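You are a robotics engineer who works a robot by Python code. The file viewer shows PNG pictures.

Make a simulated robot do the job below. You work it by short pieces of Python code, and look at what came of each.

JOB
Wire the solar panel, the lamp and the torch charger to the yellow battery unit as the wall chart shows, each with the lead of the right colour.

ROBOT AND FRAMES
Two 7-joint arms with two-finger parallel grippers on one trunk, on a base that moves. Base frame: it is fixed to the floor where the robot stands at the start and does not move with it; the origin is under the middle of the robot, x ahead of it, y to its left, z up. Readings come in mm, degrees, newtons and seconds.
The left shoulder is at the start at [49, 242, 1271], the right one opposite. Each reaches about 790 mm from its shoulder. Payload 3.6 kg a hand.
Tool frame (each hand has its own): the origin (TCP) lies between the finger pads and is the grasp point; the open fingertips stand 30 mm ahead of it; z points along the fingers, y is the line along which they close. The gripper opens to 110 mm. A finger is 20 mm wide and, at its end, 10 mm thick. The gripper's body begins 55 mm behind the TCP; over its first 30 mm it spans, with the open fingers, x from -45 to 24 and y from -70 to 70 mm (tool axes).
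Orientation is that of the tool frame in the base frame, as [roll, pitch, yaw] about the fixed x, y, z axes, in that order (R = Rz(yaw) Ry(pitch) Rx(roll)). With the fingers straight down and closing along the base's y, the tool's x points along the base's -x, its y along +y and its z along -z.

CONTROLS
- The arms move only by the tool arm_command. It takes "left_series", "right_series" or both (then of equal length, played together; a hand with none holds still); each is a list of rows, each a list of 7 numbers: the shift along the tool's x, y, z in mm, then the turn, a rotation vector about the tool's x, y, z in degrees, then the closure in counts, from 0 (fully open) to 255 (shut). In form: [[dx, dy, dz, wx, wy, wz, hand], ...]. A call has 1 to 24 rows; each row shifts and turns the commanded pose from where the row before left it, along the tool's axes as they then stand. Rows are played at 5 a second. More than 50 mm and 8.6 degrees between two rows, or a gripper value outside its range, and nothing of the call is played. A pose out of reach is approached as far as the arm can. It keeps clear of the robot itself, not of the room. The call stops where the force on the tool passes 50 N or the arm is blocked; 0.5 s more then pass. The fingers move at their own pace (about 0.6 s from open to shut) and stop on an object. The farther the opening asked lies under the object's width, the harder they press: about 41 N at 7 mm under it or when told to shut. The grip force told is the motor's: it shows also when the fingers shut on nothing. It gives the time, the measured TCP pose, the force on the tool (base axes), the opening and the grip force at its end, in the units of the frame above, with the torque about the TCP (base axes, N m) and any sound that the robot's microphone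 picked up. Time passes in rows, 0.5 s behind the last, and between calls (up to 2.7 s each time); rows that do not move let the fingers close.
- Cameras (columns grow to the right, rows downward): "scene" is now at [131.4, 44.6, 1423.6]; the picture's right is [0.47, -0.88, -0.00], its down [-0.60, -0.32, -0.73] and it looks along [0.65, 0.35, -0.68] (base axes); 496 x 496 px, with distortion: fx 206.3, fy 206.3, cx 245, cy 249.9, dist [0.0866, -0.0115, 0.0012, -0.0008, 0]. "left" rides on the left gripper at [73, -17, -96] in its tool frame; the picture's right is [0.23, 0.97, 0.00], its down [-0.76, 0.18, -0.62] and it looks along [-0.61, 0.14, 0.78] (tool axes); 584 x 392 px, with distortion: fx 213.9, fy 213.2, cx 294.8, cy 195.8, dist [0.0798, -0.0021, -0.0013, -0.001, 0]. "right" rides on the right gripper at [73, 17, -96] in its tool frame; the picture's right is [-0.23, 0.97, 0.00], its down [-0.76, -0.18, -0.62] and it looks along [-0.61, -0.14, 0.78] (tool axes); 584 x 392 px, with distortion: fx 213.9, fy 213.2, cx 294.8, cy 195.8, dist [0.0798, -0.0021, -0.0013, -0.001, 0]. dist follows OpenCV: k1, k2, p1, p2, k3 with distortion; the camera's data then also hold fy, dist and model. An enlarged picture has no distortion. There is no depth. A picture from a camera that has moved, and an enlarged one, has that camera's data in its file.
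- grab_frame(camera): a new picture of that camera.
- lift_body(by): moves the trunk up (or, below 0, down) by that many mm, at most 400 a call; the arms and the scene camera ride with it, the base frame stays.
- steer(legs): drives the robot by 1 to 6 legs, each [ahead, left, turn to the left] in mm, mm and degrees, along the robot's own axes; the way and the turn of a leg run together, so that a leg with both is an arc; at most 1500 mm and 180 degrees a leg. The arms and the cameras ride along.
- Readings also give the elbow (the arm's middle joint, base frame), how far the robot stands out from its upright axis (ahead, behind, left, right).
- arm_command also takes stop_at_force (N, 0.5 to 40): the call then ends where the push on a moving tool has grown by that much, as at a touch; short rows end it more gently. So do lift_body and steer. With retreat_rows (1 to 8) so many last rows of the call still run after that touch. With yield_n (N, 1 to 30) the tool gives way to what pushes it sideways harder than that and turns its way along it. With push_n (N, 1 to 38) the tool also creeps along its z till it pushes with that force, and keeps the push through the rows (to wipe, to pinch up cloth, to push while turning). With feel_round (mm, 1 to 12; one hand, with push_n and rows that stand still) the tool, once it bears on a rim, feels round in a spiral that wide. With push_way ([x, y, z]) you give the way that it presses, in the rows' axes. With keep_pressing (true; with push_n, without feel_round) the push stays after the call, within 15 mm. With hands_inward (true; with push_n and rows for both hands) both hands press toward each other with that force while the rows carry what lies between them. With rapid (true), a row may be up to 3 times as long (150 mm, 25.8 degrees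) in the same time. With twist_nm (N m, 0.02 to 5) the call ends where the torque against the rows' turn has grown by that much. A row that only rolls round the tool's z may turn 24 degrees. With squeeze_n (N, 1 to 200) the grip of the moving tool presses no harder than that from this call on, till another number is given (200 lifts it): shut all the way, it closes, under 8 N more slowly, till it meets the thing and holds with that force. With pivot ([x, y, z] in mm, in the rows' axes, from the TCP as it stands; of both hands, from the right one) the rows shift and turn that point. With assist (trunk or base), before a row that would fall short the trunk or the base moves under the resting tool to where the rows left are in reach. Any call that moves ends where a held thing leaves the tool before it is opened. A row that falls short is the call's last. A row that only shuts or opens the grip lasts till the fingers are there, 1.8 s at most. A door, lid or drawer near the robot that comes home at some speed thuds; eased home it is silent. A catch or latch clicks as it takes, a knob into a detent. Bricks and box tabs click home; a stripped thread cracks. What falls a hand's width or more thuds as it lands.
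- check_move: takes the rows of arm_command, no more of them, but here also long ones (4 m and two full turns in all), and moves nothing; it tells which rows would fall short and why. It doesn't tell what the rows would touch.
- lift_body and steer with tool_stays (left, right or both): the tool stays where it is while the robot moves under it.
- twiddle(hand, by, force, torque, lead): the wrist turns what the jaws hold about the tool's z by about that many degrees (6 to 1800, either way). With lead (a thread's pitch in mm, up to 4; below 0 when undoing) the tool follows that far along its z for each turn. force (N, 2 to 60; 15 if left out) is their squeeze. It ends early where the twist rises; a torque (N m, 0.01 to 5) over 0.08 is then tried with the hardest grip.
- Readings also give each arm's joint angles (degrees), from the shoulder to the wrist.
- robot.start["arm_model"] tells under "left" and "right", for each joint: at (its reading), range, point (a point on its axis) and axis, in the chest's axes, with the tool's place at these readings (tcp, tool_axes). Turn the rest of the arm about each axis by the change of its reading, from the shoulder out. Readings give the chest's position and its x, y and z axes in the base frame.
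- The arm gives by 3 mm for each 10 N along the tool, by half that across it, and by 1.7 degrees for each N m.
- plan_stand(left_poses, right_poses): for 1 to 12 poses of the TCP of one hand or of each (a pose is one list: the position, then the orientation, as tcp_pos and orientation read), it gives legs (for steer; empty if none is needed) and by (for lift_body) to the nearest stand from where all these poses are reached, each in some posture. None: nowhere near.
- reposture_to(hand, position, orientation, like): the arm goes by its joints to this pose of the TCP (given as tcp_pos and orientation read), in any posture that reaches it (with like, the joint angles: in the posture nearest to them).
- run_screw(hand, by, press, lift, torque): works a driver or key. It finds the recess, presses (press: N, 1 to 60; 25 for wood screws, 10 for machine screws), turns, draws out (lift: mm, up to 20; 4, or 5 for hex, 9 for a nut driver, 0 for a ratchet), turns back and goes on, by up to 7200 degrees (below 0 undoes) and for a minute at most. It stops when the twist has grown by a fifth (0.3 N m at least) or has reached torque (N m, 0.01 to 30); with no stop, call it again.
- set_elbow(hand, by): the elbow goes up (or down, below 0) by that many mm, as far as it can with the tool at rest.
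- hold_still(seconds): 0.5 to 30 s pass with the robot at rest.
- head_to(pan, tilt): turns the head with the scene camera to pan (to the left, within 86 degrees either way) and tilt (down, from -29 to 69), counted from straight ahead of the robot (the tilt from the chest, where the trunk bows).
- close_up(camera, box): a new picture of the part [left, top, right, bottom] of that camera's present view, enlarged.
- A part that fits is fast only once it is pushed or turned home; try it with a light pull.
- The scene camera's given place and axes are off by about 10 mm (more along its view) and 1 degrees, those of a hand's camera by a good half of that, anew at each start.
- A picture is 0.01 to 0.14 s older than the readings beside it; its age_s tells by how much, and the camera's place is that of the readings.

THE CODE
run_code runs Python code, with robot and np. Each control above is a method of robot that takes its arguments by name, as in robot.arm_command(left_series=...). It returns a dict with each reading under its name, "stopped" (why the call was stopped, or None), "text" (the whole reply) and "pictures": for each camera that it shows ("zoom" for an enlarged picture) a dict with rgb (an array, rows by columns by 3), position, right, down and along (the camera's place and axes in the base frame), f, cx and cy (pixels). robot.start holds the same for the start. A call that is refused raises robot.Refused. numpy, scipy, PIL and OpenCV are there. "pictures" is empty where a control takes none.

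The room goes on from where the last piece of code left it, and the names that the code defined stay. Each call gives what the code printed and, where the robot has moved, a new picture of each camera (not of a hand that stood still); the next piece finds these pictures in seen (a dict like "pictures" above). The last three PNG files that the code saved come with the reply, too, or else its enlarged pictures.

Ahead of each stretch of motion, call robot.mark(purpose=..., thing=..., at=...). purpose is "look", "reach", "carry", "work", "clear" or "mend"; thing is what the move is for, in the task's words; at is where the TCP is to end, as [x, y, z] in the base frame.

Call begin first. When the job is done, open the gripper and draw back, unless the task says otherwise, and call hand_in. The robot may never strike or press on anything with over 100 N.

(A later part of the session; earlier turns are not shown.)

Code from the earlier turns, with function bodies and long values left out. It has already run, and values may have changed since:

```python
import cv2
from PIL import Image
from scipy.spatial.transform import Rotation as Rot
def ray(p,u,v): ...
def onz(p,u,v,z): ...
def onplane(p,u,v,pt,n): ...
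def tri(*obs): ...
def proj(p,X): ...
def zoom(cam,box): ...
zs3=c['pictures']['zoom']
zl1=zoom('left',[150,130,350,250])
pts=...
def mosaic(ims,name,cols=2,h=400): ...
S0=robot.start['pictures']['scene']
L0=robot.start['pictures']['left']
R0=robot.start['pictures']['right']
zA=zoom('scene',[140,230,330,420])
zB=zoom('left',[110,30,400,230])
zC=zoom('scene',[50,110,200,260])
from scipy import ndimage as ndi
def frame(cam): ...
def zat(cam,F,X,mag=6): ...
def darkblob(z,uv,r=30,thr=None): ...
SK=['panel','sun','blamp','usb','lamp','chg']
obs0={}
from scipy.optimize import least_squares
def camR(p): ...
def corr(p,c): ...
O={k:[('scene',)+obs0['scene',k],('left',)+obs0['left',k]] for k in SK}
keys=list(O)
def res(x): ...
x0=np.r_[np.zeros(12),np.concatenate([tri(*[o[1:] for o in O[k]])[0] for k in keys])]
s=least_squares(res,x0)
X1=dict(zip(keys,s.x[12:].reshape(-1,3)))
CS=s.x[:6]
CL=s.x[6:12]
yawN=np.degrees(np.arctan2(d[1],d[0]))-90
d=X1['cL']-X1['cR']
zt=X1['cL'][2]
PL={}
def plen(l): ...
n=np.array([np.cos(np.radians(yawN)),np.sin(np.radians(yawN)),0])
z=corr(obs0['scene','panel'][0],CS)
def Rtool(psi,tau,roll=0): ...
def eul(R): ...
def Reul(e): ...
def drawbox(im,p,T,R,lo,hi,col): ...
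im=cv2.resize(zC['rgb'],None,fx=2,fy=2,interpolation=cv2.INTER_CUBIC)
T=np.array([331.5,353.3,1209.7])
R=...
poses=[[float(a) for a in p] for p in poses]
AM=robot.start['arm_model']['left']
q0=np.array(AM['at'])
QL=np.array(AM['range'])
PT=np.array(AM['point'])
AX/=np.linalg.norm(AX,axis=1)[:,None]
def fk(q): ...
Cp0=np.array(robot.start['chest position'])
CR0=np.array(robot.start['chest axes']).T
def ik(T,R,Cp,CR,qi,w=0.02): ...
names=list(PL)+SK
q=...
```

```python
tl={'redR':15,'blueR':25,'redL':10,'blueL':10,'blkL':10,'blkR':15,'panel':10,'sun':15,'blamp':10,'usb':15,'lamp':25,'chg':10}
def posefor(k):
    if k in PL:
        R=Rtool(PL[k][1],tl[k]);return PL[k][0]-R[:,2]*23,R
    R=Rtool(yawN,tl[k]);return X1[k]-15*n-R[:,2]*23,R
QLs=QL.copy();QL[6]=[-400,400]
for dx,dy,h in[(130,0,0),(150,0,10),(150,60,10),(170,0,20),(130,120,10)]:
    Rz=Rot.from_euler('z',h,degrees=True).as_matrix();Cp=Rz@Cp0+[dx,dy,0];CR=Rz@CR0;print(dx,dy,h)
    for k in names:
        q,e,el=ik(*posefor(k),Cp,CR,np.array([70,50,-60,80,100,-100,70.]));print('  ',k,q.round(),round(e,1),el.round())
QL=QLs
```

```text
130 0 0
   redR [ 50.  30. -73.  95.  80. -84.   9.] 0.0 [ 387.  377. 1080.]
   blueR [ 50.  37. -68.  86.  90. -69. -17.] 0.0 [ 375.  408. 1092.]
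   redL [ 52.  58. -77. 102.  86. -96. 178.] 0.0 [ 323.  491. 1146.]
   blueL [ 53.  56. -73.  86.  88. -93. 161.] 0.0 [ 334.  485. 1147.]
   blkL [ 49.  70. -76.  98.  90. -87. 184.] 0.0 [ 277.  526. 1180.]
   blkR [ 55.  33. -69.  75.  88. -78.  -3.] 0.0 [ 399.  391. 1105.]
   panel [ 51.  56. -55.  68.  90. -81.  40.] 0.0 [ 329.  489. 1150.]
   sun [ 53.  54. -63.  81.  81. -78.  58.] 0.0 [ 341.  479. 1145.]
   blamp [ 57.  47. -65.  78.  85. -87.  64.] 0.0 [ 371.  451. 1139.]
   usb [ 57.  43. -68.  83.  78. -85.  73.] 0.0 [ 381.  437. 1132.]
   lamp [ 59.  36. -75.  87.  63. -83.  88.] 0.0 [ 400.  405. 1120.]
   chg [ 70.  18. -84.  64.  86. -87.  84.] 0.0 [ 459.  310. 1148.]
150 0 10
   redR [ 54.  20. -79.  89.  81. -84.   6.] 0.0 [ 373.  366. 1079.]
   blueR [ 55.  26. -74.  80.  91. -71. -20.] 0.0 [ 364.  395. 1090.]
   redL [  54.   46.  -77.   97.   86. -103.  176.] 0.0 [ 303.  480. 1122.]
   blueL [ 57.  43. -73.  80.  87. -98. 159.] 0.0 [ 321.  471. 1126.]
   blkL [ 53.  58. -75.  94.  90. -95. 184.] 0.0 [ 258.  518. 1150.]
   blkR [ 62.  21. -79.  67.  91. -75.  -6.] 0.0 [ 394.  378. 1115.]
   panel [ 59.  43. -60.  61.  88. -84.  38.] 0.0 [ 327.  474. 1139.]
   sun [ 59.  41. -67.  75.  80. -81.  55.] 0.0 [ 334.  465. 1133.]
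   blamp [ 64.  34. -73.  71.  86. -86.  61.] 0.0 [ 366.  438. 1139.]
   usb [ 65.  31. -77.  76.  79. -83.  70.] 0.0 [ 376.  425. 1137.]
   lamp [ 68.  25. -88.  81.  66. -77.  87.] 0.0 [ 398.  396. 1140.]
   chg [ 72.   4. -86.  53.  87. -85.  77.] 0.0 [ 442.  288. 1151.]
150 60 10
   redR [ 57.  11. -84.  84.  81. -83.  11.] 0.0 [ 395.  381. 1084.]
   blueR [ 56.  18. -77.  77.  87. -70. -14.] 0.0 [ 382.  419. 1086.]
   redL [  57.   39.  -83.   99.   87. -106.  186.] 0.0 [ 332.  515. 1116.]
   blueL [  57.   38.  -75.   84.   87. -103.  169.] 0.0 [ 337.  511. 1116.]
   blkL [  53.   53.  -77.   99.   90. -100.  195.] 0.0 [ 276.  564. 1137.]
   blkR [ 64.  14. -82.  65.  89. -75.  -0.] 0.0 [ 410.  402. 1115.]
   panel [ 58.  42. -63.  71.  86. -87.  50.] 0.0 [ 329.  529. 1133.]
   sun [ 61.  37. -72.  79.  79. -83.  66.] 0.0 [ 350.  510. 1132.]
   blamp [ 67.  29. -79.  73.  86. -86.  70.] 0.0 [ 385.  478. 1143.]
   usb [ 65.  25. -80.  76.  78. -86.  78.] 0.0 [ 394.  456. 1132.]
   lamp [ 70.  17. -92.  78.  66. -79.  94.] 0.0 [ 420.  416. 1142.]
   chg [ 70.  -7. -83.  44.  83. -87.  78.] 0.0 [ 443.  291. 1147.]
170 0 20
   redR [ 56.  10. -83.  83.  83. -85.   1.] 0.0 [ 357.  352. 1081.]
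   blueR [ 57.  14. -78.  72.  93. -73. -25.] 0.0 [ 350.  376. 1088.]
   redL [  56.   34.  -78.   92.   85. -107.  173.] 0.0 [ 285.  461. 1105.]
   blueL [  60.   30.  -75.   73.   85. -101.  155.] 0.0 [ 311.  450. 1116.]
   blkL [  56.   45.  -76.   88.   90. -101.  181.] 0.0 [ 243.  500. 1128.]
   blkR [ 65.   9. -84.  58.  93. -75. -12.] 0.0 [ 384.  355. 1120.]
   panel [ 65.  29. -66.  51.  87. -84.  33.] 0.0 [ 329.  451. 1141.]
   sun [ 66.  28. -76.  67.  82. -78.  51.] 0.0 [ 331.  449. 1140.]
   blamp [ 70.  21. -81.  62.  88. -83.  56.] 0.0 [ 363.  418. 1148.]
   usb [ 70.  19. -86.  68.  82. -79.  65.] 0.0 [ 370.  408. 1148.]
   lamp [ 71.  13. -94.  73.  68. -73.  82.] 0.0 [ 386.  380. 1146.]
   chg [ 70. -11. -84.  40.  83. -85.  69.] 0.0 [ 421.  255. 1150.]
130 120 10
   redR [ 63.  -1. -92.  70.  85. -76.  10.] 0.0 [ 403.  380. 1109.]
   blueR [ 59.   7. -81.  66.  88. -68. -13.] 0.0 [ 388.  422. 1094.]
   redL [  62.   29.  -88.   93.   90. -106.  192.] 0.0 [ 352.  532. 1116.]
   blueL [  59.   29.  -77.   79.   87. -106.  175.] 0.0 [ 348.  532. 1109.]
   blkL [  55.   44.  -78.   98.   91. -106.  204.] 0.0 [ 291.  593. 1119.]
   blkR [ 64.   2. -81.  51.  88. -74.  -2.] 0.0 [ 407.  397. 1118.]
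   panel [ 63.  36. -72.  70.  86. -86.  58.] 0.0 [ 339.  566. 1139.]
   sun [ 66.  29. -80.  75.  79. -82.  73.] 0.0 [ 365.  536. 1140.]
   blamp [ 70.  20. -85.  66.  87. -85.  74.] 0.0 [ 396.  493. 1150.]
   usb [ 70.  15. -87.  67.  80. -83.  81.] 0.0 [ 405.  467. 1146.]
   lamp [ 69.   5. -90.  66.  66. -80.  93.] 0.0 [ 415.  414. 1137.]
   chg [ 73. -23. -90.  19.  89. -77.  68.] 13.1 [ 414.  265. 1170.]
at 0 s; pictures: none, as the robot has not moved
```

```python
for uv in[(218,178),(130,90),(58,0),(385,108)]: print(onz(R0,*uv,0))
print('base front seen',onz(corr(S0,CS),245,460,300),onz(corr(S0,CS),280,495,300),onz(corr(S0,CS),210,455,300))
QL=QLs.copy();QL[6]=[-400,400]
for dx,dy,h in[(140,-90,0),(150,-90,10),(150,-130,10),(160,-120,20)]:
    Rz=Rot.from_euler('z',h,degrees=True).as_matrix();Cp=Rz@Cp0+[dx,dy,0];CR=Rz@CR0;print(dx,dy,h)
    for k in names:
        q,e,el=ik(*posefor(k),Cp,CR,np.array([70,50,-60,80,100,-100,70.]));print('  ',k,q.round(),round(e,1),el.round())
QL=QLs.copy()
```

```text
[ 1092.7  -1029.19     0.  ]
[  515.74 -1204.97     0.  ]
[  197.27 -1235.24     0.  ]
[885.59  46.79   0.  ]
base front seen [198.31  80.81 300.  ] [188.82 -59.8  300.  ] [146.31 201.61 300.  ]
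140 -90 0
   redR [ 46.  44. -69. 101.  83. -80.  -0.] 0.0 [ 358.  350. 1097.]
   blueR [ 46.  48. -63.  87.  97. -69. -29.] 0.0 [ 349.  366. 1107.]
   redL [ 50.  68. -77.  98.  86. -85. 162.] 0.0 [ 297.  430. 1175.]
   blueL [ 51.  62. -70.  78.  90. -85. 144.] 0.0 [ 319.  416. 1162.]
   blkL [ 45.  75. -72.  88.  94. -79. 165.] 0.0 [ 264.  448. 1197.]
   blkR [ 50.  42. -61.  75.  92. -78. -14.] 0.0 [ 376.  344. 1109.]
   panel [ 51.  56. -49.  50.  94. -80.  20.] 0.0 [ 343.  398. 1153.]
   sun [ 48.  58. -54.  72.  86. -75.  41.] 0.0 [ 328.  405. 1149.]
   blamp [ 53.  53. -58.  72.  88. -84.  49.] 0.0 [ 355.  386. 1144.]
   usb [ 54.  52. -63.  80.  81. -79.  59.] 0.0 [ 358.  382. 1142.]
   lamp [ 54.  48. -69.  90.  64. -76.  77.] 0.0 [ 370.  365. 1129.]
   chg [ 64.  31. -75.  72.  84. -89.  78.] 0.0 [ 437.  287. 1136.]
150 -90 10
   redR [ 50.  32. -71.  93.  85. -85.  -5.] 0.0 [ 335.  331. 1082.]
   blueR [ 51.  34. -66.  78.  97. -75. -32.] 0.0 [ 333.  343. 1091.]
   redL [ 53.  54. -74.  91.  86. -95. 160.] 0.0 [ 274.  416. 1141.]
   blueL [ 56.  47. -69.  69.  87. -92. 141.] 0.0 [ 306.  396. 1135.]
   blkL [ 51.  61. -71.  82.  92. -90. 165.] 0.0 [ 243.  437. 1159.]
   blkR [ 58.  28. -68.  65.  93. -80. -18.] 0.0 [ 367.  321. 1109.]
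   panel [ 65.  38. -58.  34.  92. -80.  13.] 0.0 [ 355.  370. 1155.]
   sun [ 57.  43. -59.  62.  83. -78.  37.] 0.0 [ 324.  383. 1135.]
   blamp [ 61.  37. -64.  61.  86. -85.  44.] 0.0 [ 351.  363. 1137.]
   usb [ 62.  37. -70.  70.  81. -80.  55.] 0.0 [ 351.  362. 1136.]
   lamp [ 61.  34. -76.  80.  65. -74.  72.] 0.0 [ 358.  348. 1127.]
   chg [ 70.  15. -81.  59.  86. -86.  70.] 0.0 [ 423.  261. 1145.]
150 -130 10
   redR [ 50.  36. -69.  93.  87. -84. -10.] 0.0 [ 321.  312. 1089.]
   blueR [ 51.  37. -65.  76. 101. -76. -38.] 0.0 [ 325.  317. 1099.]
   redL [ 53.  56. -73.  87.  86. -91. 152.] 0.0 [ 265.  383. 1147.]
   blueL [ 57.  47. -67.  62.  87. -90. 133.] 0.0 [ 306.  357. 1138.]
   blkL [ 51.  61. -68.  74.  93. -88. 156.] 0.0 [ 242.  397. 1158.]
   blkR [ 57.  31. -64.  61.  94. -81. -25.] 0.0 [ 360.  292. 1110.]
   panel [ 70.  32. -53.  11.  89. -75.  -4.] 9.1 [ 387.  304. 1173.]
   sun [ 59.  42. -58.  53.  86. -76.  27.] 0.0 [ 329.  343. 1141.]
   blamp [ 61.  37. -60.  53.  87. -84.  36.] 0.0 [ 351.  324. 1140.]
   usb [ 59.  38. -63.  65.  81. -80.  47.] 0.0 [ 343.  326. 1131.]
   lamp [ 60.  38. -73.  79.  67. -72.  65.] 0.0 [ 346.  321. 1128.]
   chg [ 69.  20. -80.  60.  86. -85.  66.] 0.0 [ 414.  242. 1146.]
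160 -120 20
   redR [ 54.  23. -74.  84.  88. -86. -14.] 0.0 [ 308.  295. 1085.]
   blueR [ 57.  23. -71.  65. 102. -78. -41.] 0.0 [ 319.  298. 1099.]
   redL [ 57.  41. -73.  79.  85. -97. 150.] 0.0 [ 254.  368. 1124.]
   blueL [ 60.  30. -63.  51.  80. -94. 128.] 0.0 [ 304.  331. 1120.]
   blkL [ 56.  46. -67.  67.  89. -96. 155.] 0.0 [ 234.  382. 1132.]
   blkR [ 66.  15. -78.  47. 100. -76. -32.] 0.0 [ 362.  268. 1128.]
   panel [ 72.  20. -50.  11.  79. -73.  -2.] 25.8 [ 363.  301. 1175.]
   sun [ 67.  25. -63.  38.  84. -75.  20.] 0.0 [ 337.  316. 1146.]
   blamp [ 68.  19. -64.  37.  85. -82.  28.] 0.0 [ 357.  292. 1148.]
   usb [ 67.  23. -72.  53.  82. -77.  41.] 0.0 [ 343.  305. 1140.]
   lamp [ 68.  23. -83.  68.  70. -68.  61.] 0.0 [ 342.  305. 1139.]
   chg [ 71.   1. -81.  42.  86. -82.  56.] 0.0 [ 401.  203. 1151.]
at 0 s; pictures: none, as the robot has not moved
```

```python
robot.mark(purpose='reach',thing='blue lead',at=[482,243,1210])
r=robot.steer(legs=[[150,-110,0]]);print(r['text']);last=r
```

```text
time_s: 2.5
left_tcp_pos: [482.1, 241.7, 1211.3]
left_orientation: [-180.0, 0.0, -180.0]
left_ft_force: [-0.2, 0.3, -0.1]
left_ft_torque: [0.0, -0.01, -0.03]
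left_grip_width: 110.2
left_grasp_force: 0.1
left_joint angles: [100.4, 77.6, -69.0, 124.7, 163.9, -143.9, 107.5]
left_elbow: [291.6, 429.8, 1289.4]
right_tcp_pos: [642.6, -470.5, 1117.1]
right_orientation: [180.0, 0.1, -180.0]
right_ft_force: [0.4, 0.3, 0.4]
right_ft_torque: [0.03, -0.03, 0.01]
right_grip_width: 109.9
right_grasp_force: 0.1
right_joint angles: [83.4, 56.7, -67.3, 91.6, 131.0, -129.8, 79.9]
right_elbow: [390.5, -597.3, 1245.4]
trunk travel left (down, up): [-386.0, 377.0]
robot x, y, heading: [151.4, -109.5, 0.1]
stands out: [544.0, 309.0, 610.0, 560.0]
chest position: [179.4, -111.0, 1272.3]
chest axes: [[0.9967, -0.0001, -0.0815], [0.0001, 1.0, -0.0003], [0.0815, 0.0003, 0.9967]]
head pan, tilt: [28.3, 42.7]
at 2 s; pictures: scene, right, left
```

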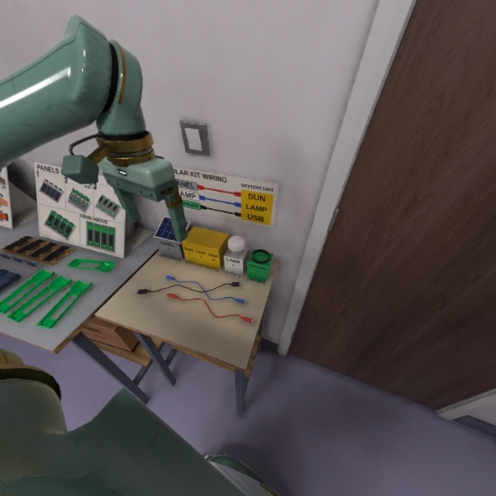

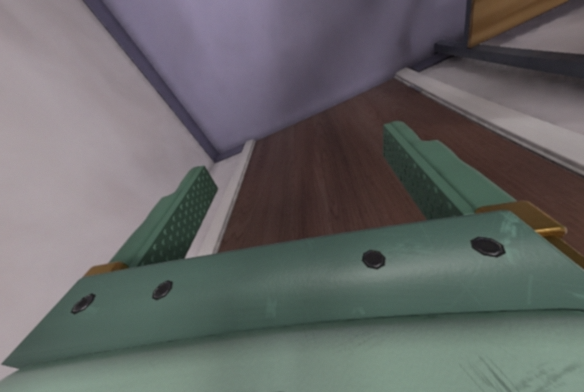

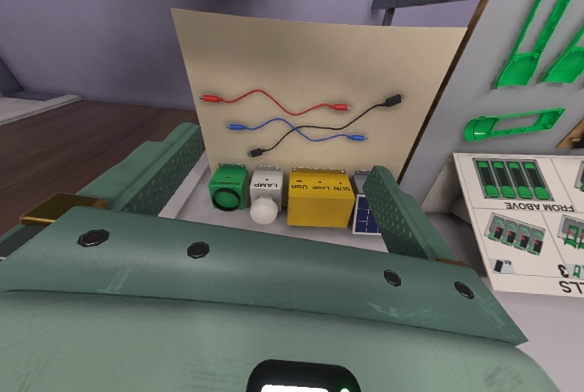

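```python
OB=[];VW={}
def slim(z): return {k:v for k,v in z.items() if k!='rgb'}
for cam in('scene','left'):
    VW[cam+'0']=cam
    for k in SK: z,u,v=obs0[cam,k];OB.append((cam+'0',k,slim(z),u,v,.6))
    for k in('cL','cR','fL','fR','redL','blueL','blkL','blkR'):
        for c_,p,u,v in O[k]:
            if c_==cam: OB.append((cam+'0',k,slim(p),u,v,5 if k[0]=='f' else 2.))
XX={k:v.copy() for k,v in X1.items()};XX['redR']=PL['redR'][0];XX['blueR']=PL['blueR'][0]
CC={'scene':CS.copy(),'left':CL.copy()};VC={}
def mask(im,col):
    im=im.astype(float);r,g,b=im[...,0],im[...,1],im[...,2]
    if col=='red': return (r>1.6*g)&(r>1.6*b)&(r>45)
    if col=='blu': return (b>1.25*r)&(b>40)
    return ndi.gaussian_filter(im.max(2),.7)<68
def plugblob(z,X,k,cam):
    q=corr(z,CC[cam]);uv=proj(q,X);sc=z['f']/((X-q['position'])@q['along']);rr=max(2,int(4.0*sc))
    m=ndi.binary_fill_holes(mask(z['rgb'],k[:3])).astype(np.uint8);el=cv2.getStructuringElement(cv2.MORPH_ELLIPSE,(2*rr+1,)*2)
    m=cv2.morphologyEx(m,cv2.MORPH_OPEN,el);lab,n_=ndi.label(m);cs=[np.array(ndi.center_of_mass(lab==i))[::-1] for i in range(1,n_+1)]
    c=min(cs,key=lambda c:np.linalg.norm(c-uv));return np.linalg.norm(c-uv),c
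def observe(vid,cam,ks,name='o.png',add=True,cols=4):
    F=frame(cam);VW[vid]=cam;ims=[];out=[]
    for k in ks:
        z=zat(cam,corr(F,CC[cam]),XX[k]);q=corr(z,CC[cam]);uv=proj(q,XX[k]);sc=z['f']/((XX[k]-q['position'])@q['along'])
        try: bb=darkblob(z,uv,r=int(max(25,16*sc))) if k in SK else plugblob(z,XX[k],k,cam)
        except Exception as e: bb=None
        im=z['rgb'].copy()
        if bb is not None:
            out.append((vid,k,slim(z),*bb[1],max(.6,.15*sc) if k in SK else .5*sc));print(vid,k,((bb[1]-uv)/sc).round(2))
            cv2.drawMarker(im,tuple(int(round(a)) for a in bb[1]),(255,0,255),cv2.MARKER_CROSS,9,1)
        ims.append(im)
    if add: OB.extend(out)
    mosaic(ims,name,cols,300);return out
def BA(extra=None,verbose=True):
    global XX
    ks=sorted({o[1] for o in OB});vs=sorted({o[0] for o in OB});nk=len(ks)
    pre=[(vs.index(o[0]),ks.index(o[1]),VW[o[0]]=='left',camR(o[2]),np.array(o[2]['position']),o[2]['f'],o[3]-o[2]['cx'],o[4]-o[2]['cy'],o[5]) for o in OB]
    vi,ki,il,Rm,Pm,f,u,v,sg=[np.array(a) for a in zip(*pre)]
    def res(x):
        X=x[12:12+3*nk].reshape(-1,3);V=x[12+3*nk:].reshape(-1,6);c=np.where(il[:,None],x[6:12],x[:6])+V[vi]
        d=np.einsum('nji,nj->ni',Rm,X[ki]-Pm)-c[:,:3];d=Rot.from_rotvec(np.radians(c[:,3:])).inv().apply(d)
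        D=dict(zip(ks,X));r=[(f*d[:,0]/d[:,2]-u)/sg,(f*d[:,1]/d[:,2]-v)/sg,x[:6]/[6,6,10,.6,.6,.6],x[6:12]/[3,3,5,.35,.35,.35],(V/[.5,.5,.5,.08,.08,.08]).ravel()]
        r.append([(D[k][2]-D['sun'][2])/.3 for k in SK]+[(D['cL'][2]-D['cR'][2])/1,D['fL'][2]/8,D['fR'][2]/8]+[(D[k][2]-D['cL'][2]-6)/1.5 for k in PL if k in D]+[(D[k][2]-D['blueL'][2])/.4 for k in PL if k in D])
        if extra: r.append(extra(D,x))
        return np.concatenate(r)
    x0=np.r_[CC['scene'],CC['left'],np.concatenate([XX[k] for k in ks]),np.zeros(6*len(vs))]
    s=least_squares(res,x0,loss='soft_l1',f_scale=2);sd=np.sqrt(np.diag(np.linalg.pinv(s.jac.T@s.jac)))
    CC['scene']=s.x[:6];CC['left']=s.x[6:12]
    for i,k in enumerate(ks): XX[k]=s.x[12+3*i:15+3*i]
    for i,k in enumerate(vs): VC[k]=s.x[12+3*nk+6*i:18+3*nk+6*i]
    if verbose:
        print('cost',round(s.cost,1),len(OB),'scene',s.x[:6],'left',s.x[6:12],sd[6:12])
        for i,k in enumerate(ks):
            if k[0]!='f' and k not in('cL','cR'): print(k,XX[k],sd[12+3*i:15+3*i])
        N=len(OB);e=np.hypot(s.fun[:N],s.fun[N:2*N]);print([(OB[i][0],OB[i][1],round(e[i],1)) for i in np.argsort(-e)[:4]])
observe('scene1','scene',SK[1:]+list(PL),'o1.png');observe('left1','left',SK[1:]+list(PL),'o2.png');BA();print(VC)
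```

```text
scene1 sun [ 3.93 -2.95]
scene1 blamp [ 4.08 -2.89]
scene1 usb [ 3.89 -2.98]
scene1 lamp [ 3.86 -3.18]
scene1 chg [ 4.05 -3.12]
scene1 redR [ 1.95 -4.78]
scene1 blueR [ 1.65 -4.  ]
scene1 redL [ 6.3  -2.92]
scene1 blueL [ 5.06 -2.74]
scene1 blkL [ 6.96 -2.65]
scene1 blkR [ 2.65 -3.16]
left1 sun [-2.82  4.86]
left1 blamp [-2.83  5.  ]
left1 usb [-2.78  4.97]
left1 lamp [-2.54  5.19]
left1 chg [-2.45  5.32]
left1 redR [-0.77  5.79]
left1 blueR [-0.49  5.12]
left1 redL [-6.47  5.21]
left1 blueL [-4.19  4.66]
left1 blkL [-5.11  5.83]
left1 blkR [-1.37  5.37]
cost 12.9 50 scene [ 2.6   2.19 -7.26  0.28 -0.56 -0.88] left [ 0.84  0.58  0.78 -0.11 -0.14 -0.16] [2.81 2.79 4.54 0.28 0.2  0.22]
blamp [697.9  356.26 862.02] [4.64 3.54 4.99]
blkL [492.49 451.68 822.71] [4.43 3.56 4.99]
blkR [674.11 188.4  822.82] [4.72 3.54 4.98]
blueL [581.75 415.16 822.86] [4.56 3.59 4.97]
blueR [621.71 137.55 822.9 ] [4.53 3.52 4.98]
chg [737.67 132.26 861.95] [4.74 3.66 4.99]
lamp [721.21 224.94 862.03] [4.66 3.54 4.99]
panel [672.44 499.34 862.04] [4.75 3.75 4.99]
redL [526.58 351.52 822.92] [4.38 3.4  4.98]
redR [574.12  84.52 822.96] [4.42 3.57 4.97]
sun [688.77 407.64 862.03] [4.66 3.61 4.99]
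usb [707.   304.88 862.02] [4.64 3.51 4.99]
[('left1', 'redL', np.float64(1.7)), ('scene0', 'redL', np.float64(1.7)), ('left0', 'blkL', np.float64(1.5)), ('scene1', 'blkL', np.float64(1.3))]
{'left0': array([ 0.03,  0.25, -0.07, -0.06,  0.01, -0.03]), 'left1': array([-0.01, -0.23,  0.08,  0.06, -0.01,  0.03]), 'scene0': array([-0.02, -0.05,  0.05,  0.03, -0.01, -0.03]), 'scene1': array([ 0.04,  0.06, -0.07, -0.02,  0.  ,  0.02])}
at 2 s; pictures: o1.png, o2.png
```

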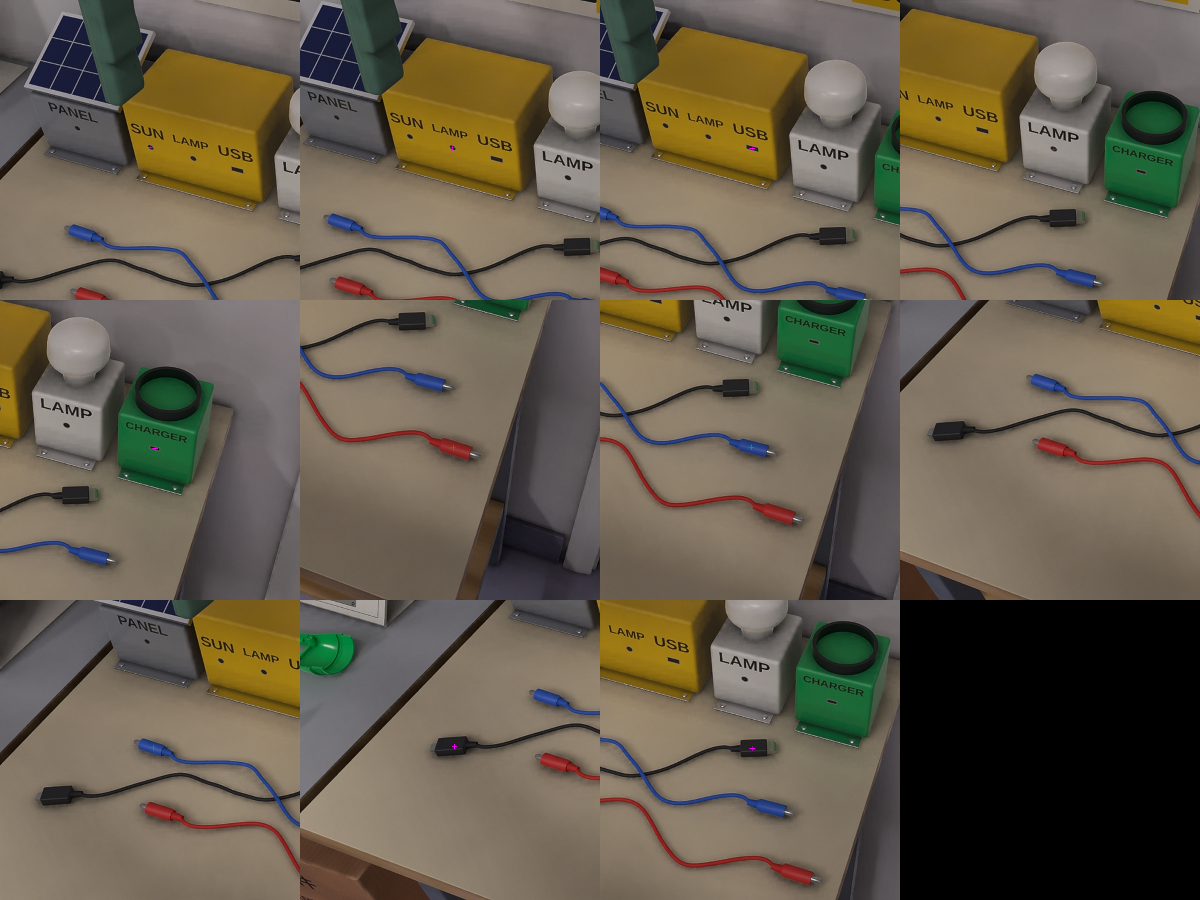

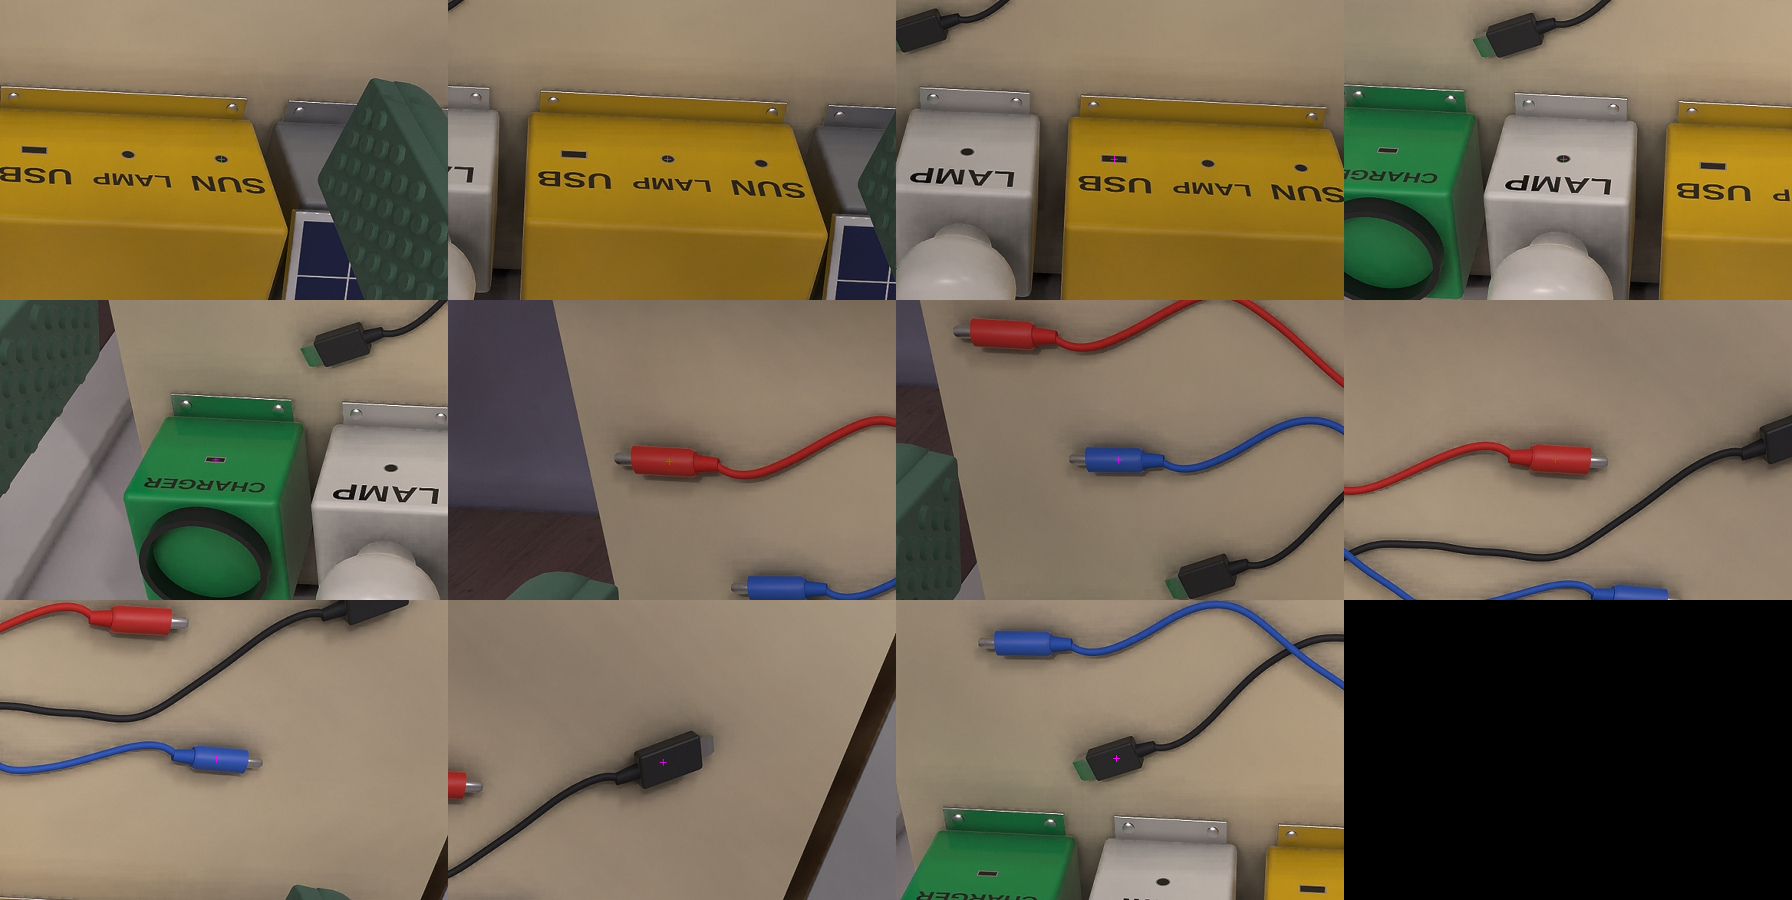

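```python
FL=frame('left')
fo1=zoom('left',[125,115,222,180]);fo2=zoom('left',[345,158,442,223]);fo3=zoom('left',[100,110,240,230]);fo4=zoom('left',[340,155,480,275]);Ffo=slim(FL)
mosaic([fo1['rgb'],fo2['rgb'],fo3['rgb'],fo4['rgb']],'f.png',2,586)
Rt=Rtool(0,0)
for F,rd in((L0,robot.start),(FL,last)):
    print(np.round(Rt.T@camR(F),4).tolist(),Rt.T@(F['position']-np.array(rd['left_tcp_pos'])))
print(np.round(Rt.T@camR(R0),4).tolist(),Rt.T@(R0['position']-np.array(robot.start['right_tcp_pos'])),Rt.T@(seen['right']['position']-np.array(last['right_tcp_pos'])))
print(FL['position']-L0['position'],seen['right']['position']-R0['position'],seen['scene']['position']-S0['position'],np.array(last['chest position'])-Cp0)
print(robot.grab_frame(camera='left')['text'])
```

```text
[[0.2286, -0.7613, -0.6068], [0.9735, 0.1786, 0.1427], [-0.0002, -0.6233, 0.782]] [ 74.6 -17.2 -95.8]
[[0.2289, -0.7612, -0.6067], [0.9735, 0.1793, 0.1423], [0.0004, -0.6232, 0.7821]] [ 72.5 -17.1 -95.7]
[[-0.2296, -0.7615, -0.6062], [0.9733, -0.1802, -0.1424], [-0.0008, -0.6227, 0.7825]] [ 73.2  17.  -95.3] [ 72.7  17.6 -95.6]
[ 151.1 -111.7    1.3] [ 149.2 -111.6   -0.5] [ 149.7 -111.3    0.1] [ 149.9 -112.    -1. ]
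taken
at 2 s; pictures: f.png
```

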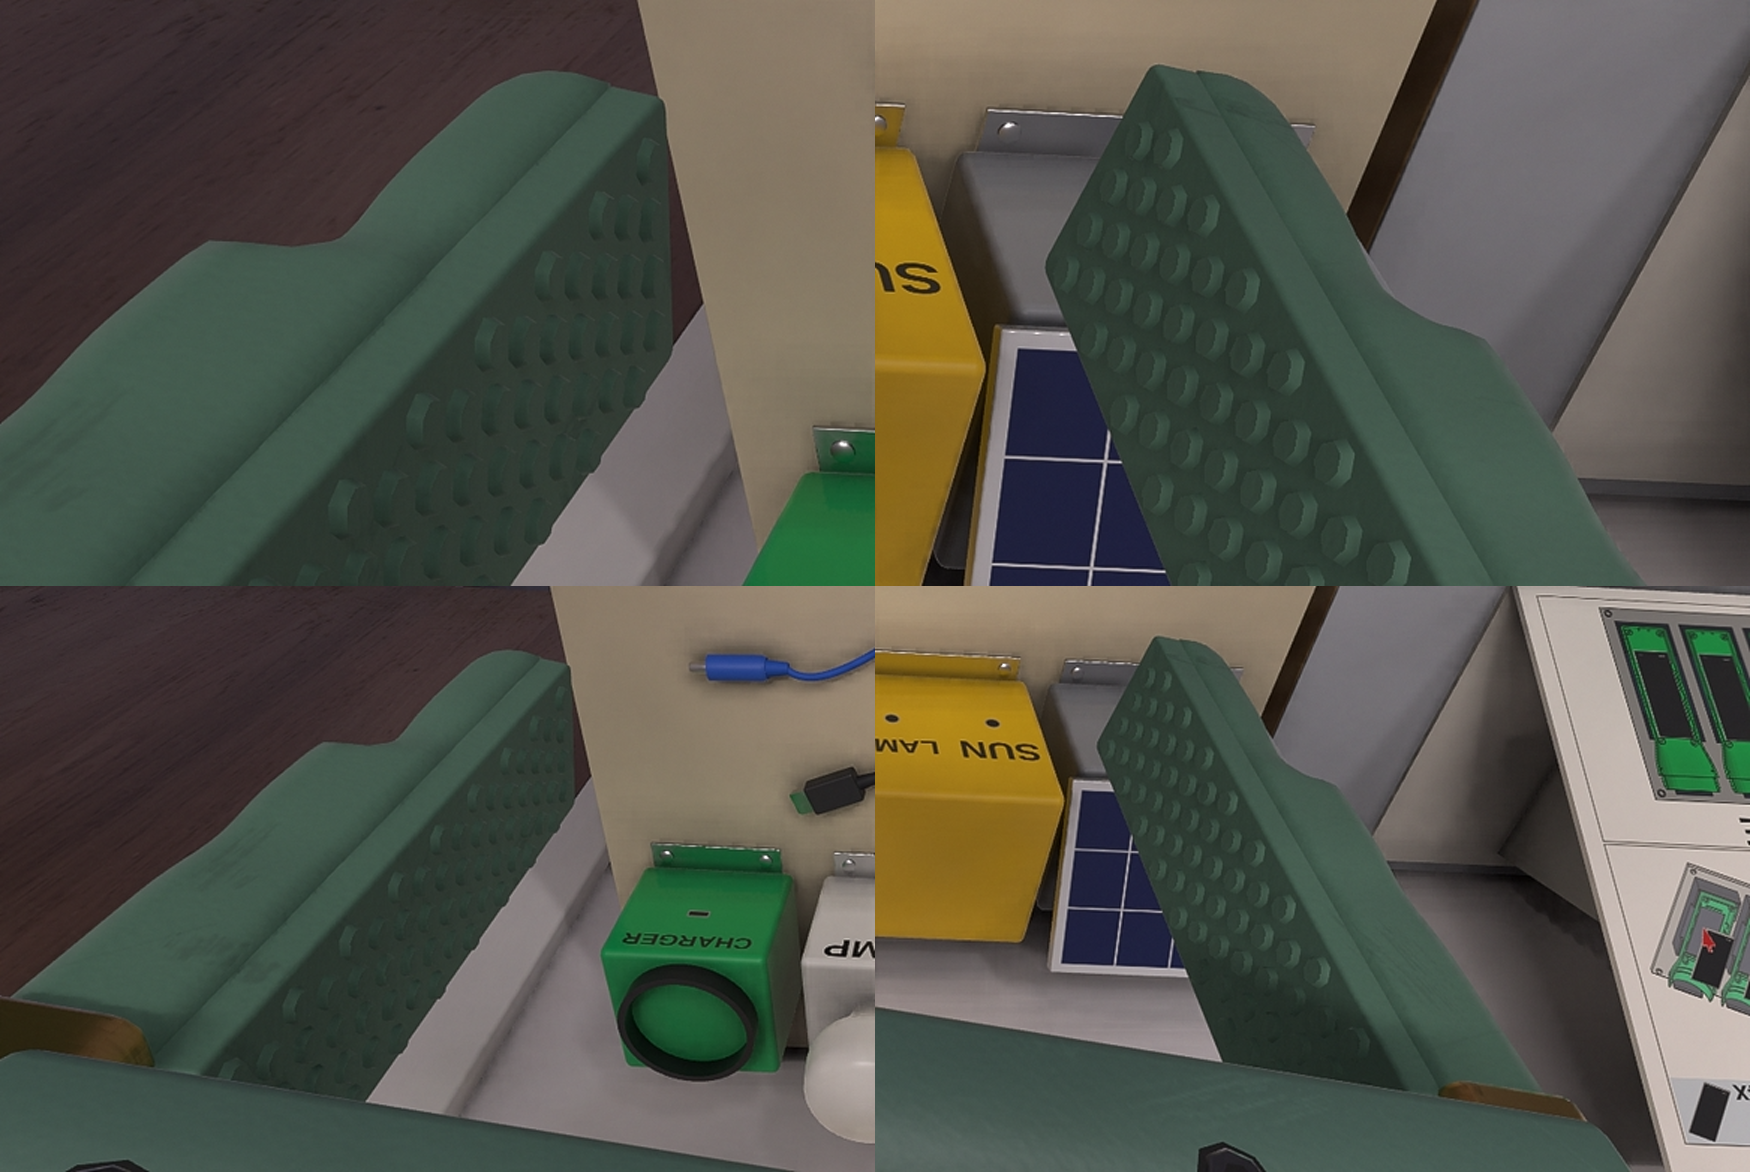

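```python
MR=np.array([[0.229,-0.7613,-0.6066],[0.9734,0.1793,0.1425],[0,-0.6231,0.7822]]);U,_,Vt=np.linalg.svd(MR);MR=U@Vt
MP=np.array([73.0,-17.2,-95.7])
def intool(z):
    q=slim(z);q['position']=MP.copy();q['right'],q['down'],q['along']=MR.T;return q
s_=586/391
FO=[(intool(fo1),[10,-55.4,30],664/s_,99/s_),(intool(fo1),[-10,-55.4,30],673/s_,357/s_),(intool(fo2),[10,55.4,30],279/s_,63/s_),(intool(fo2),[-10,55.4,30],168/s_,267/s_)]
FE=[(intool(fo1),[-10,-55.4],512/s_,585/s_),(intool(fo2),[-10,55.4],299/s_,585/s_),(intool(fo3),[-10,-55.4],366/s_,(1101-586)/s_),(intool(fo4),[-10,55.4],(1224-875)/s_,(1060-586)/s_)]
def fing(D,x):
    r=[]
    for p,X,u,v in FO: r+=list((proj(corr(p,x[6:12]),X)-[u,v])/3.)
    for p,X,u,v in FE:
        q=corr(p,x[6:12]);a=proj(q,X+[30]);b=proj(q,X+[-30]);d=(b-a)/np.linalg.norm(b-a);e=np.array([u,v])-a;r.append((d[0]*e[1]-d[1]*e[0])/3)
    return np.array(r)
print(fing(None,np.zeros(12)))
import inspect
def BA(extra=fing,verbose=True):
    ks=sorted({o[1] for o in OB});vs=sorted({o[0] for o in OB});nk=len(ks)
    pre=[(vs.index(o[0]),ks.index(o[1]),VW[o[0]]=='left',camR(o[2]),np.array(o[2]['position']),o[2]['f'],o[3]-o[2]['cx'],o[4]-o[2]['cy'],o[5]) for o in OB]
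    vi,ki,il,Rm,Pm,f,u,v,sg=[np.array(a) for a in zip(*pre)]
    def res(x):
        X=x[12:12+3*nk].reshape(-1,3);V=x[12+3*nk:].reshape(-1,6);c=np.where(il[:,None],x[6:12],x[:6])+V[vi]
        d=np.einsum('nji,nj->ni',Rm,X[ki]-Pm)-c[:,:3];d=Rot.from_rotvec(np.radians(c[:,3:])).inv().apply(d)
        D=dict(zip(ks,X));r=[(f*d[:,0]/d[:,2]-u)/sg,(f*d[:,1]/d[:,2]-v)/sg,x[:6]/[6,6,10,.6,.6,.6],x[6:12]/[3,3,5,.35,.35,.35],(V/[.6,.6,.6,.06,.06,.06]).ravel()]
        r.append([(D[k][2]-D['sun'][2])/.3 for k in SK]+[(D['cL'][2]-D['cR'][2])/1,D['fL'][2]/8,D['fR'][2]/8]+[(D[k][2]-D['cL'][2]-6)/1.5 for k in PL if k in D]+[(D[k][2]-D['blueL'][2])/.4 for k in PL if k in D])
        if extra: r.append(extra(D,x))
        for k,X_ in KNOWN.items(): r.append((D[k]-X_)/.6)
        return np.concatenate(r)
    x0=np.r_[CC['scene'],CC['left'],np.concatenate([XX[k] for k in ks]),np.zeros(6*len(vs))]
    s=least_squares(res,x0,loss='soft_l1',f_scale=2);sd=np.sqrt(np.diag(np.linalg.pinv(s.jac.T@s.jac)))
    CC['scene']=s.x[:6];CC['left']=s.x[6:12]
    for i,k in enumerate(ks): XX[k]=s.x[12+3*i:15+3*i]
    for i,k in enumerate(vs): VC[k]=s.x[12+3*nk+6*i:18+3*nk+6*i]
    if verbose:
        print('cost',round(s.cost,1),len(OB),'scene',s.x[:6],'left',s.x[6:12],sd[6:12])
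        for i,k in enumerate(ks):
            if k[0]!='f' and k not in('cL','cR'): print(k,XX[k],sd[12+3*i:15+3*i])
        N=len(OB);e=np.hypot(s.fun[:N],s.fun[N:2*N]);print([(OB[i][0],OB[i][1],round(float(e[i]),1)) for i in np.argsort(-e)[:4]],fing(None,s.x))
KNOWN={}
BA()
def cur(rd=None):
    rd=rd or last;F=frame('left');Rc=camR(F)@MR.T;R1=Reul(rd['left_orientation'])
    R=Rot.from_matrix([Rc,R1]).mean().as_matrix();T=(np.array(F['position'])-R@MP+np.array(rd['left_tcp_pos']))/2
    return T,R
def cnt(w): return float(np.clip(255*(1-w/110),0,255))
def rows_from(T,R,path,grips):
    rows=[]
    for (T2,R2),g in zip(path,grips):
        rows.append([float(a) for a in np.r_[R.T@(T2-T),Rot.from_matrix(R.T@R2).as_rotvec(degrees=True),g]]);T,R=T2,R2
    return rows
def ang(R):
    l=R[:,1];psi=np.degrees(np.arctan2(-l[0],l[1]));roll=np.degrees(np.arcsin(l[2]));R0_=Rtool(psi,0,roll);z=R0_.T@R[:,2]
    return np.array([psi,np.degrees(np.arctan2(-z[0],z[2])),roll])
from scipy.interpolate import PchipInterpolator
def mkpath(T,R,wps,v=40,w=7.5,nmin=2):
    # wps: (xyz, (psi,tau,roll)); a smooth curve with eased ends
    K=np.array([np.r_[T,ang(R)]]+[np.r_[a,b] for a,b in wps]);d=np.diff(K,axis=0)
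    s=np.r_[0,np.cumsum(np.maximum(np.linalg.norm(d[:,:3],axis=1)/v,np.linalg.norm(d[:,3:],axis=1)/w)+1e-6)];I=PchipInterpolator(s,K)
    ss=np.linspace(0,s[-1],400);d=np.diff(I(ss),axis=0);a=np.r_[0,np.cumsum(np.maximum(np.linalg.norm(d[:,:3],axis=1)/v,np.linalg.norm(d[:,3:],axis=1)/w)+1e-9)]
    N=max(nmin,int(np.ceil(a[-1]+1)));st=np.ones(N);st[0]=st[-1]=.5;u=np.cumsum(st)/st.sum()*a[-1]
    return [(k[:3],Rtool(*k[3:])) for k in I(np.interp(u,a,ss))]
G=0.
def show(r):
    print('stop:',r['stopped'],'| t',r['time_s'],'tcp',r['left_tcp_pos'],'ang',ang(Reul(r['left_orientation'])),'F',r['left_ft_force'],'M',r['left_ft_torque'],'w',r['left_grip_width'],'gf',r['left_grasp_force'],'q',r['left_joint angles'],'el',r['left_elbow'],'chest',r['chest position'])
    ex=[l for l in r['text'].split('\n') if not l.startswith(('time_s','left_tcp','left_or','left_ft_force:','left_ft_torque:','left_gr','left_j','left_el','right_','trunk','robot x','stands','chest','head'))]
    if ex: print(ex)
def go(wps,grip=None,check=False,v=40,w=7.5,nmin=2,**kw):
    global last,G
    T,R=cur();path=mkpath(T,R,wps,v,w,nmin);g=G if grip is None else grip;rows=rows_from(T,R,path,[g]*len(path))
    if check: print(len(rows),robot.check_move(left_series=rows)['text']);return
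    last=robot.arm_command(left_series=rows,**kw);G=g;show(last);T,R=cur();print('err',T-path[-1][0],ang(R)-ang(path[-1][1]))
def fvec(psi): return np.array([np.cos(np.radians(psi)),np.sin(np.radians(psi)),0])
UP=np.array([0,0,1.])
Tg=XX['blueL']-Rtool(100.6,15)[:,2]*23
go([([545,345,1020],(50,8,0)),(Tg+UP*45,(100.6,15,0))],grip=cnt(32),check=True)
```

```text
[15.45 15.64 14.04 14.85  6.57 10.91  6.28 10.64 23.88  1.91 16.08  1.31]
cost 16.7 50 scene [ 1.55  0.16 -4.04  0.32 -0.63 -0.93] left [ 3.63  3.66  3.37 -0.05 -0.1  -0.22] [0.5  0.6  0.36 0.23 0.18 0.12]
blamp [700.98 360.26 861.07] [2.34 1.53 2.6 ]
blkL [495.23 455.56 821.63] [1.81 1.69 2.77]
blkR [677.43 192.17 821.75] [2.47 1.64 2.76]
blueL [584.65 419.11 821.78] [2.07 1.66 2.75]
blueR [625.03 141.17 821.82] [2.23 1.69 2.76]
chg [741.1  136.07 860.98] [2.56 1.8  2.61]
lamp [724.5  228.83 861.06] [2.45 1.56 2.61]
panel [675.34 503.44 861.09] [2.34 1.87 2.61]
redL [529.49 355.3  821.83] [1.85 1.45 2.77]
redR [577.45  87.99 821.88] [2.07 1.83 2.75]
sun [691.78 411.68 861.07] [2.31 1.63 2.6 ]
usb [710.16 308.84 861.06] [2.38 1.49 2.6 ]
[('left1', 'redL', 1.7), ('scene0', 'redL', 1.6), ('left0', 'blkL', 1.4), ('scene1', 'blkL', 1.4)] [-0.06 -1.1  -0.2   0.82  0.63 -1.09  0.12  0.51  0.48 -0.75  0.37 -0.51]
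15 every row is in reach
at 2 s; pictures: scene
```

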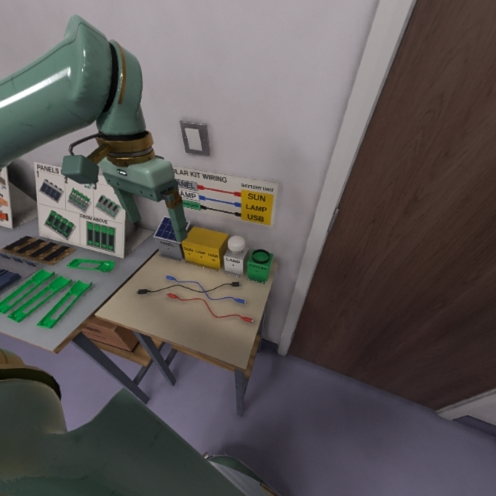

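```python
robot.mark(purpose='reach',thing='blue lead',at=[float(a) for a in Tg])
go([([545,345,1020],(50,8,0)),(Tg+UP*40,(100.6,15,0))],grip=cnt(32))
o=observe('left2','left',['blueL','blkL','panel','sun'],'o2.png',add=False)
```

```text
stop: None | t 5.8 tcp [585.8, 414.1, 884.3] ang [100.63  15.     0.1 ] F [-0.8, -0.5, 1.1] M [-0.02, -0.02, -0.02] w 32.0 gf 0.1 q [63.5, 65.1, -84.1, 78.1, 92.3, -86.1, 144.9] el [335.0, 398.2, 1189.7] chest [179.5, -111.5, 1271.9]
["left joints allow a turn about the tool's z of: [310.0, -20.0]"]
err [ 0.1   0.33 -0.28] [0.01 0.02 0.13]
left2 blueL [1.14 1.24]
left2 blkL [ 0.65 -4.23]
left2 panel [1.16 2.13]
left2 sun [1.07 2.25]
at 6 s; pictures: scene, left, o2.png
```

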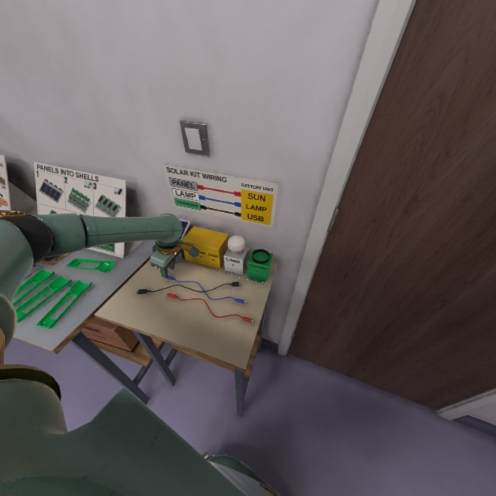

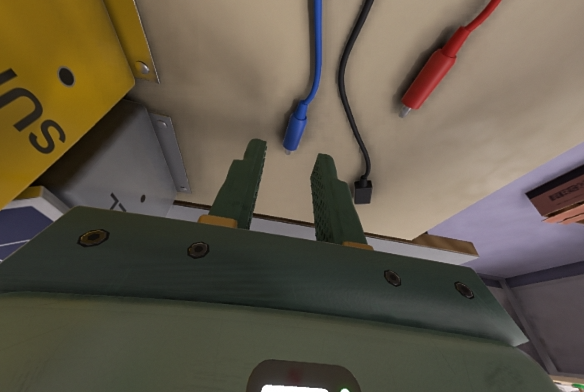

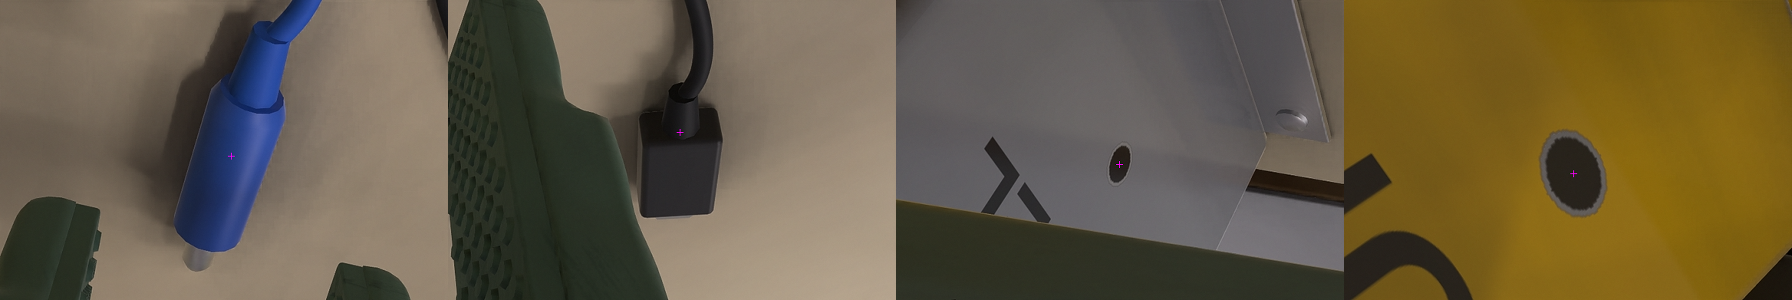

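```python
OB.extend([a for a in o if a[1] in SK]);BA()
from scipy.spatial import ConvexHull
def Rplug(psi,pitch=0,roll=0): return Rot.from_euler('xyz',[roll,-pitch,psi],degrees=True).as_matrix()
def projN(p,X):
    d=X-p['position'];z=d@p['along'];return np.c_[p['cx']+p['f']*(d@p['right'])/z,p['cy']+p['f']*(d@p['down'])/z]
def ring(x,r): a=np.linspace(0,2*np.pi,40,endpoint=False);return np.c_[np.full(40,x),r*np.cos(a),r*np.sin(a)]
def sdf(P,uv):
    E=ConvexHull(uv).equations;return (P@E[:,:2].T+E[:,2]).max(1)
def barrel(r,L): return [np.r_[ring(L/2,r),ring(-L/2,r)],np.r_[ring(-L/2,r*.68),ring(-L/2-10,r*.45)]]
def view(cam,X,vid=None,mag=6):
    c=CC[cam]+(VC[vid] if vid in VC else 0);return corr(zat(cam,corr(frame(cam),c),X,mag),c)
def contour(q,col):
    m=ndi.binary_fill_holes(ndi.binary_opening(mask(q['rgb'],col))).astype(np.uint8);m=cv2.resize(m*255,None,fx=3,fy=3,interpolation=cv2.INTER_LINEAR)>127
    cs,_=cv2.findContours(m.astype(np.uint8),cv2.RETR_EXTERNAL,cv2.CHAIN_APPROX_NONE);P=(np.concatenate([c[::3,0] for c in cs])-1)/3.
    H,W=q['rgb'].shape[:2];return P[(P[:,0]>2)&(P[:,0]<W-3)&(P[:,1]>2)&(P[:,1]<H-3)]
def overlay(q,X,R,parts,col=(0,255,0)):
    im=cv2.resize(q['rgb'],None,fx=2,fy=2,interpolation=cv2.INTER_CUBIC)
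    for pt in parts:
        uv=projN(q,X+pt@R.T);h=ConvexHull(uv);cv2.polylines(im,[np.round((uv[h.vertices]*2+.5)*16).astype(np.int32)],True,col,1,cv2.LINE_AA,4)
    return im
def fitbarrel(qs,col,X,psi,r=6,L=27,sig=(20,20,.3,20,.7,1,2),pitch=0,name='fit.png'):
    x0=np.r_[X,psi,pitch,r,L];x=x0.copy();Ps=[contour(q,col) for q in qs];scs=[q['f']/((X-q['position'])@q['along']) for q in qs]
    def d(x,q,P):
        R=Rplug(x[3],x[4]);return [sdf(P,projN(q,x[:3]+pt@R.T)) for pt in barrel(x[5],x[6])]
    for th in(6,3,1.5,.8):
        S=[]
        for q,P,sc in zip(qs,Ps,scs):
            a,b=d(x,q,P);S.append(P[(abs(a)<th*sc)&(b>1.2*sc)])
        x=least_squares(lambda x:np.concatenate([d(x,q,P)[0]/(4 if sc>4 else 8) for q,P,sc in zip(qs,S,scs)]+[(x-x0)/sig]),x,loss='soft_l1').x
    print('fit',x,[(len(P),round(float(d(x,q,P)[0].std()),2)) for q,P in zip(qs,S)])
    mosaic([overlay(q,x[:3],Rplug(x[3],x[4]),barrel(x[5],x[6])+[np.r_[ring(x[6]/2,2.75),ring(x[6]/2+9,2.75)]]) for q in qs],name,2,700);return x
ZP=XX['blueL'][2]
q1=view('left',XX['blueL'],'left2');q2=view('scene',XX['blueL'],'scene1')
xb=fitbarrel([q1,q2],'blu',XX['blueL'],100.6)
q1=view('left',XX['redL'],'left2',4);q2=view('scene',XX['redL'],'scene1')
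xr=fitbarrel([q1,q2],'red',XX['redL'],101,name='fit2.png')
```

```text
cost 17.5 52 scene [ 0.51 -0.15 -2.78  0.34 -0.67 -0.97] left [ 3.41  3.6   3.3  -0.07 -0.01 -0.25] [0.37 0.33 0.35 0.1  0.12 0.12]
blamp [699.38 360.83 862.93] [0.91 0.92 1.08]
blkL [494.34 455.59 823.57] [0.74 1.17 1.51]
blkR [676.13 193.4  823.69] [1.26 0.88 1.48]
blueL [583.48 419.39 823.72] [0.87 1.1  1.47]
blueR [624.   142.54 823.76] [1.19 0.86 1.49]
chg [739.53 137.6  862.82] [1.23 0.9  1.1 ]
lamp [722.91 229.94 862.92] [1.06 0.86 1.09]
panel [673.62 503.43 862.95] [0.74 1.1  0.98]
redL [528.59 355.71 823.78] [0.78 0.99 1.51]
redR [576.67  89.52 823.82] [1.17 0.91 1.49]
sun [690.2  412.09 862.94] [0.83 0.94 1.05]
usb [708.57 309.61 862.93] [0.95 0.88 1.08]
[('left1', 'redL', 1.7), ('scene0', 'redL', 1.7), ('left0', 'blkL', 1.4), ('scene1', 'blkL', 1.4)] [ 0.04 -1.17 -0.19  0.75  0.5  -0.93 -0.05  0.59  0.55 -0.9   0.49 -0.58]
fit [583.3  420.93 823.72  98.05  -0.25   5.91  25.2 ] [(467, 0.59), (71, 0.34)]
fit [528.52 357.06 823.78 100.23  -0.08   6.01  25.89] [(450, 0.63), (104, 0.32)]
at 6 s; pictures: none, as the robot has not moved
```

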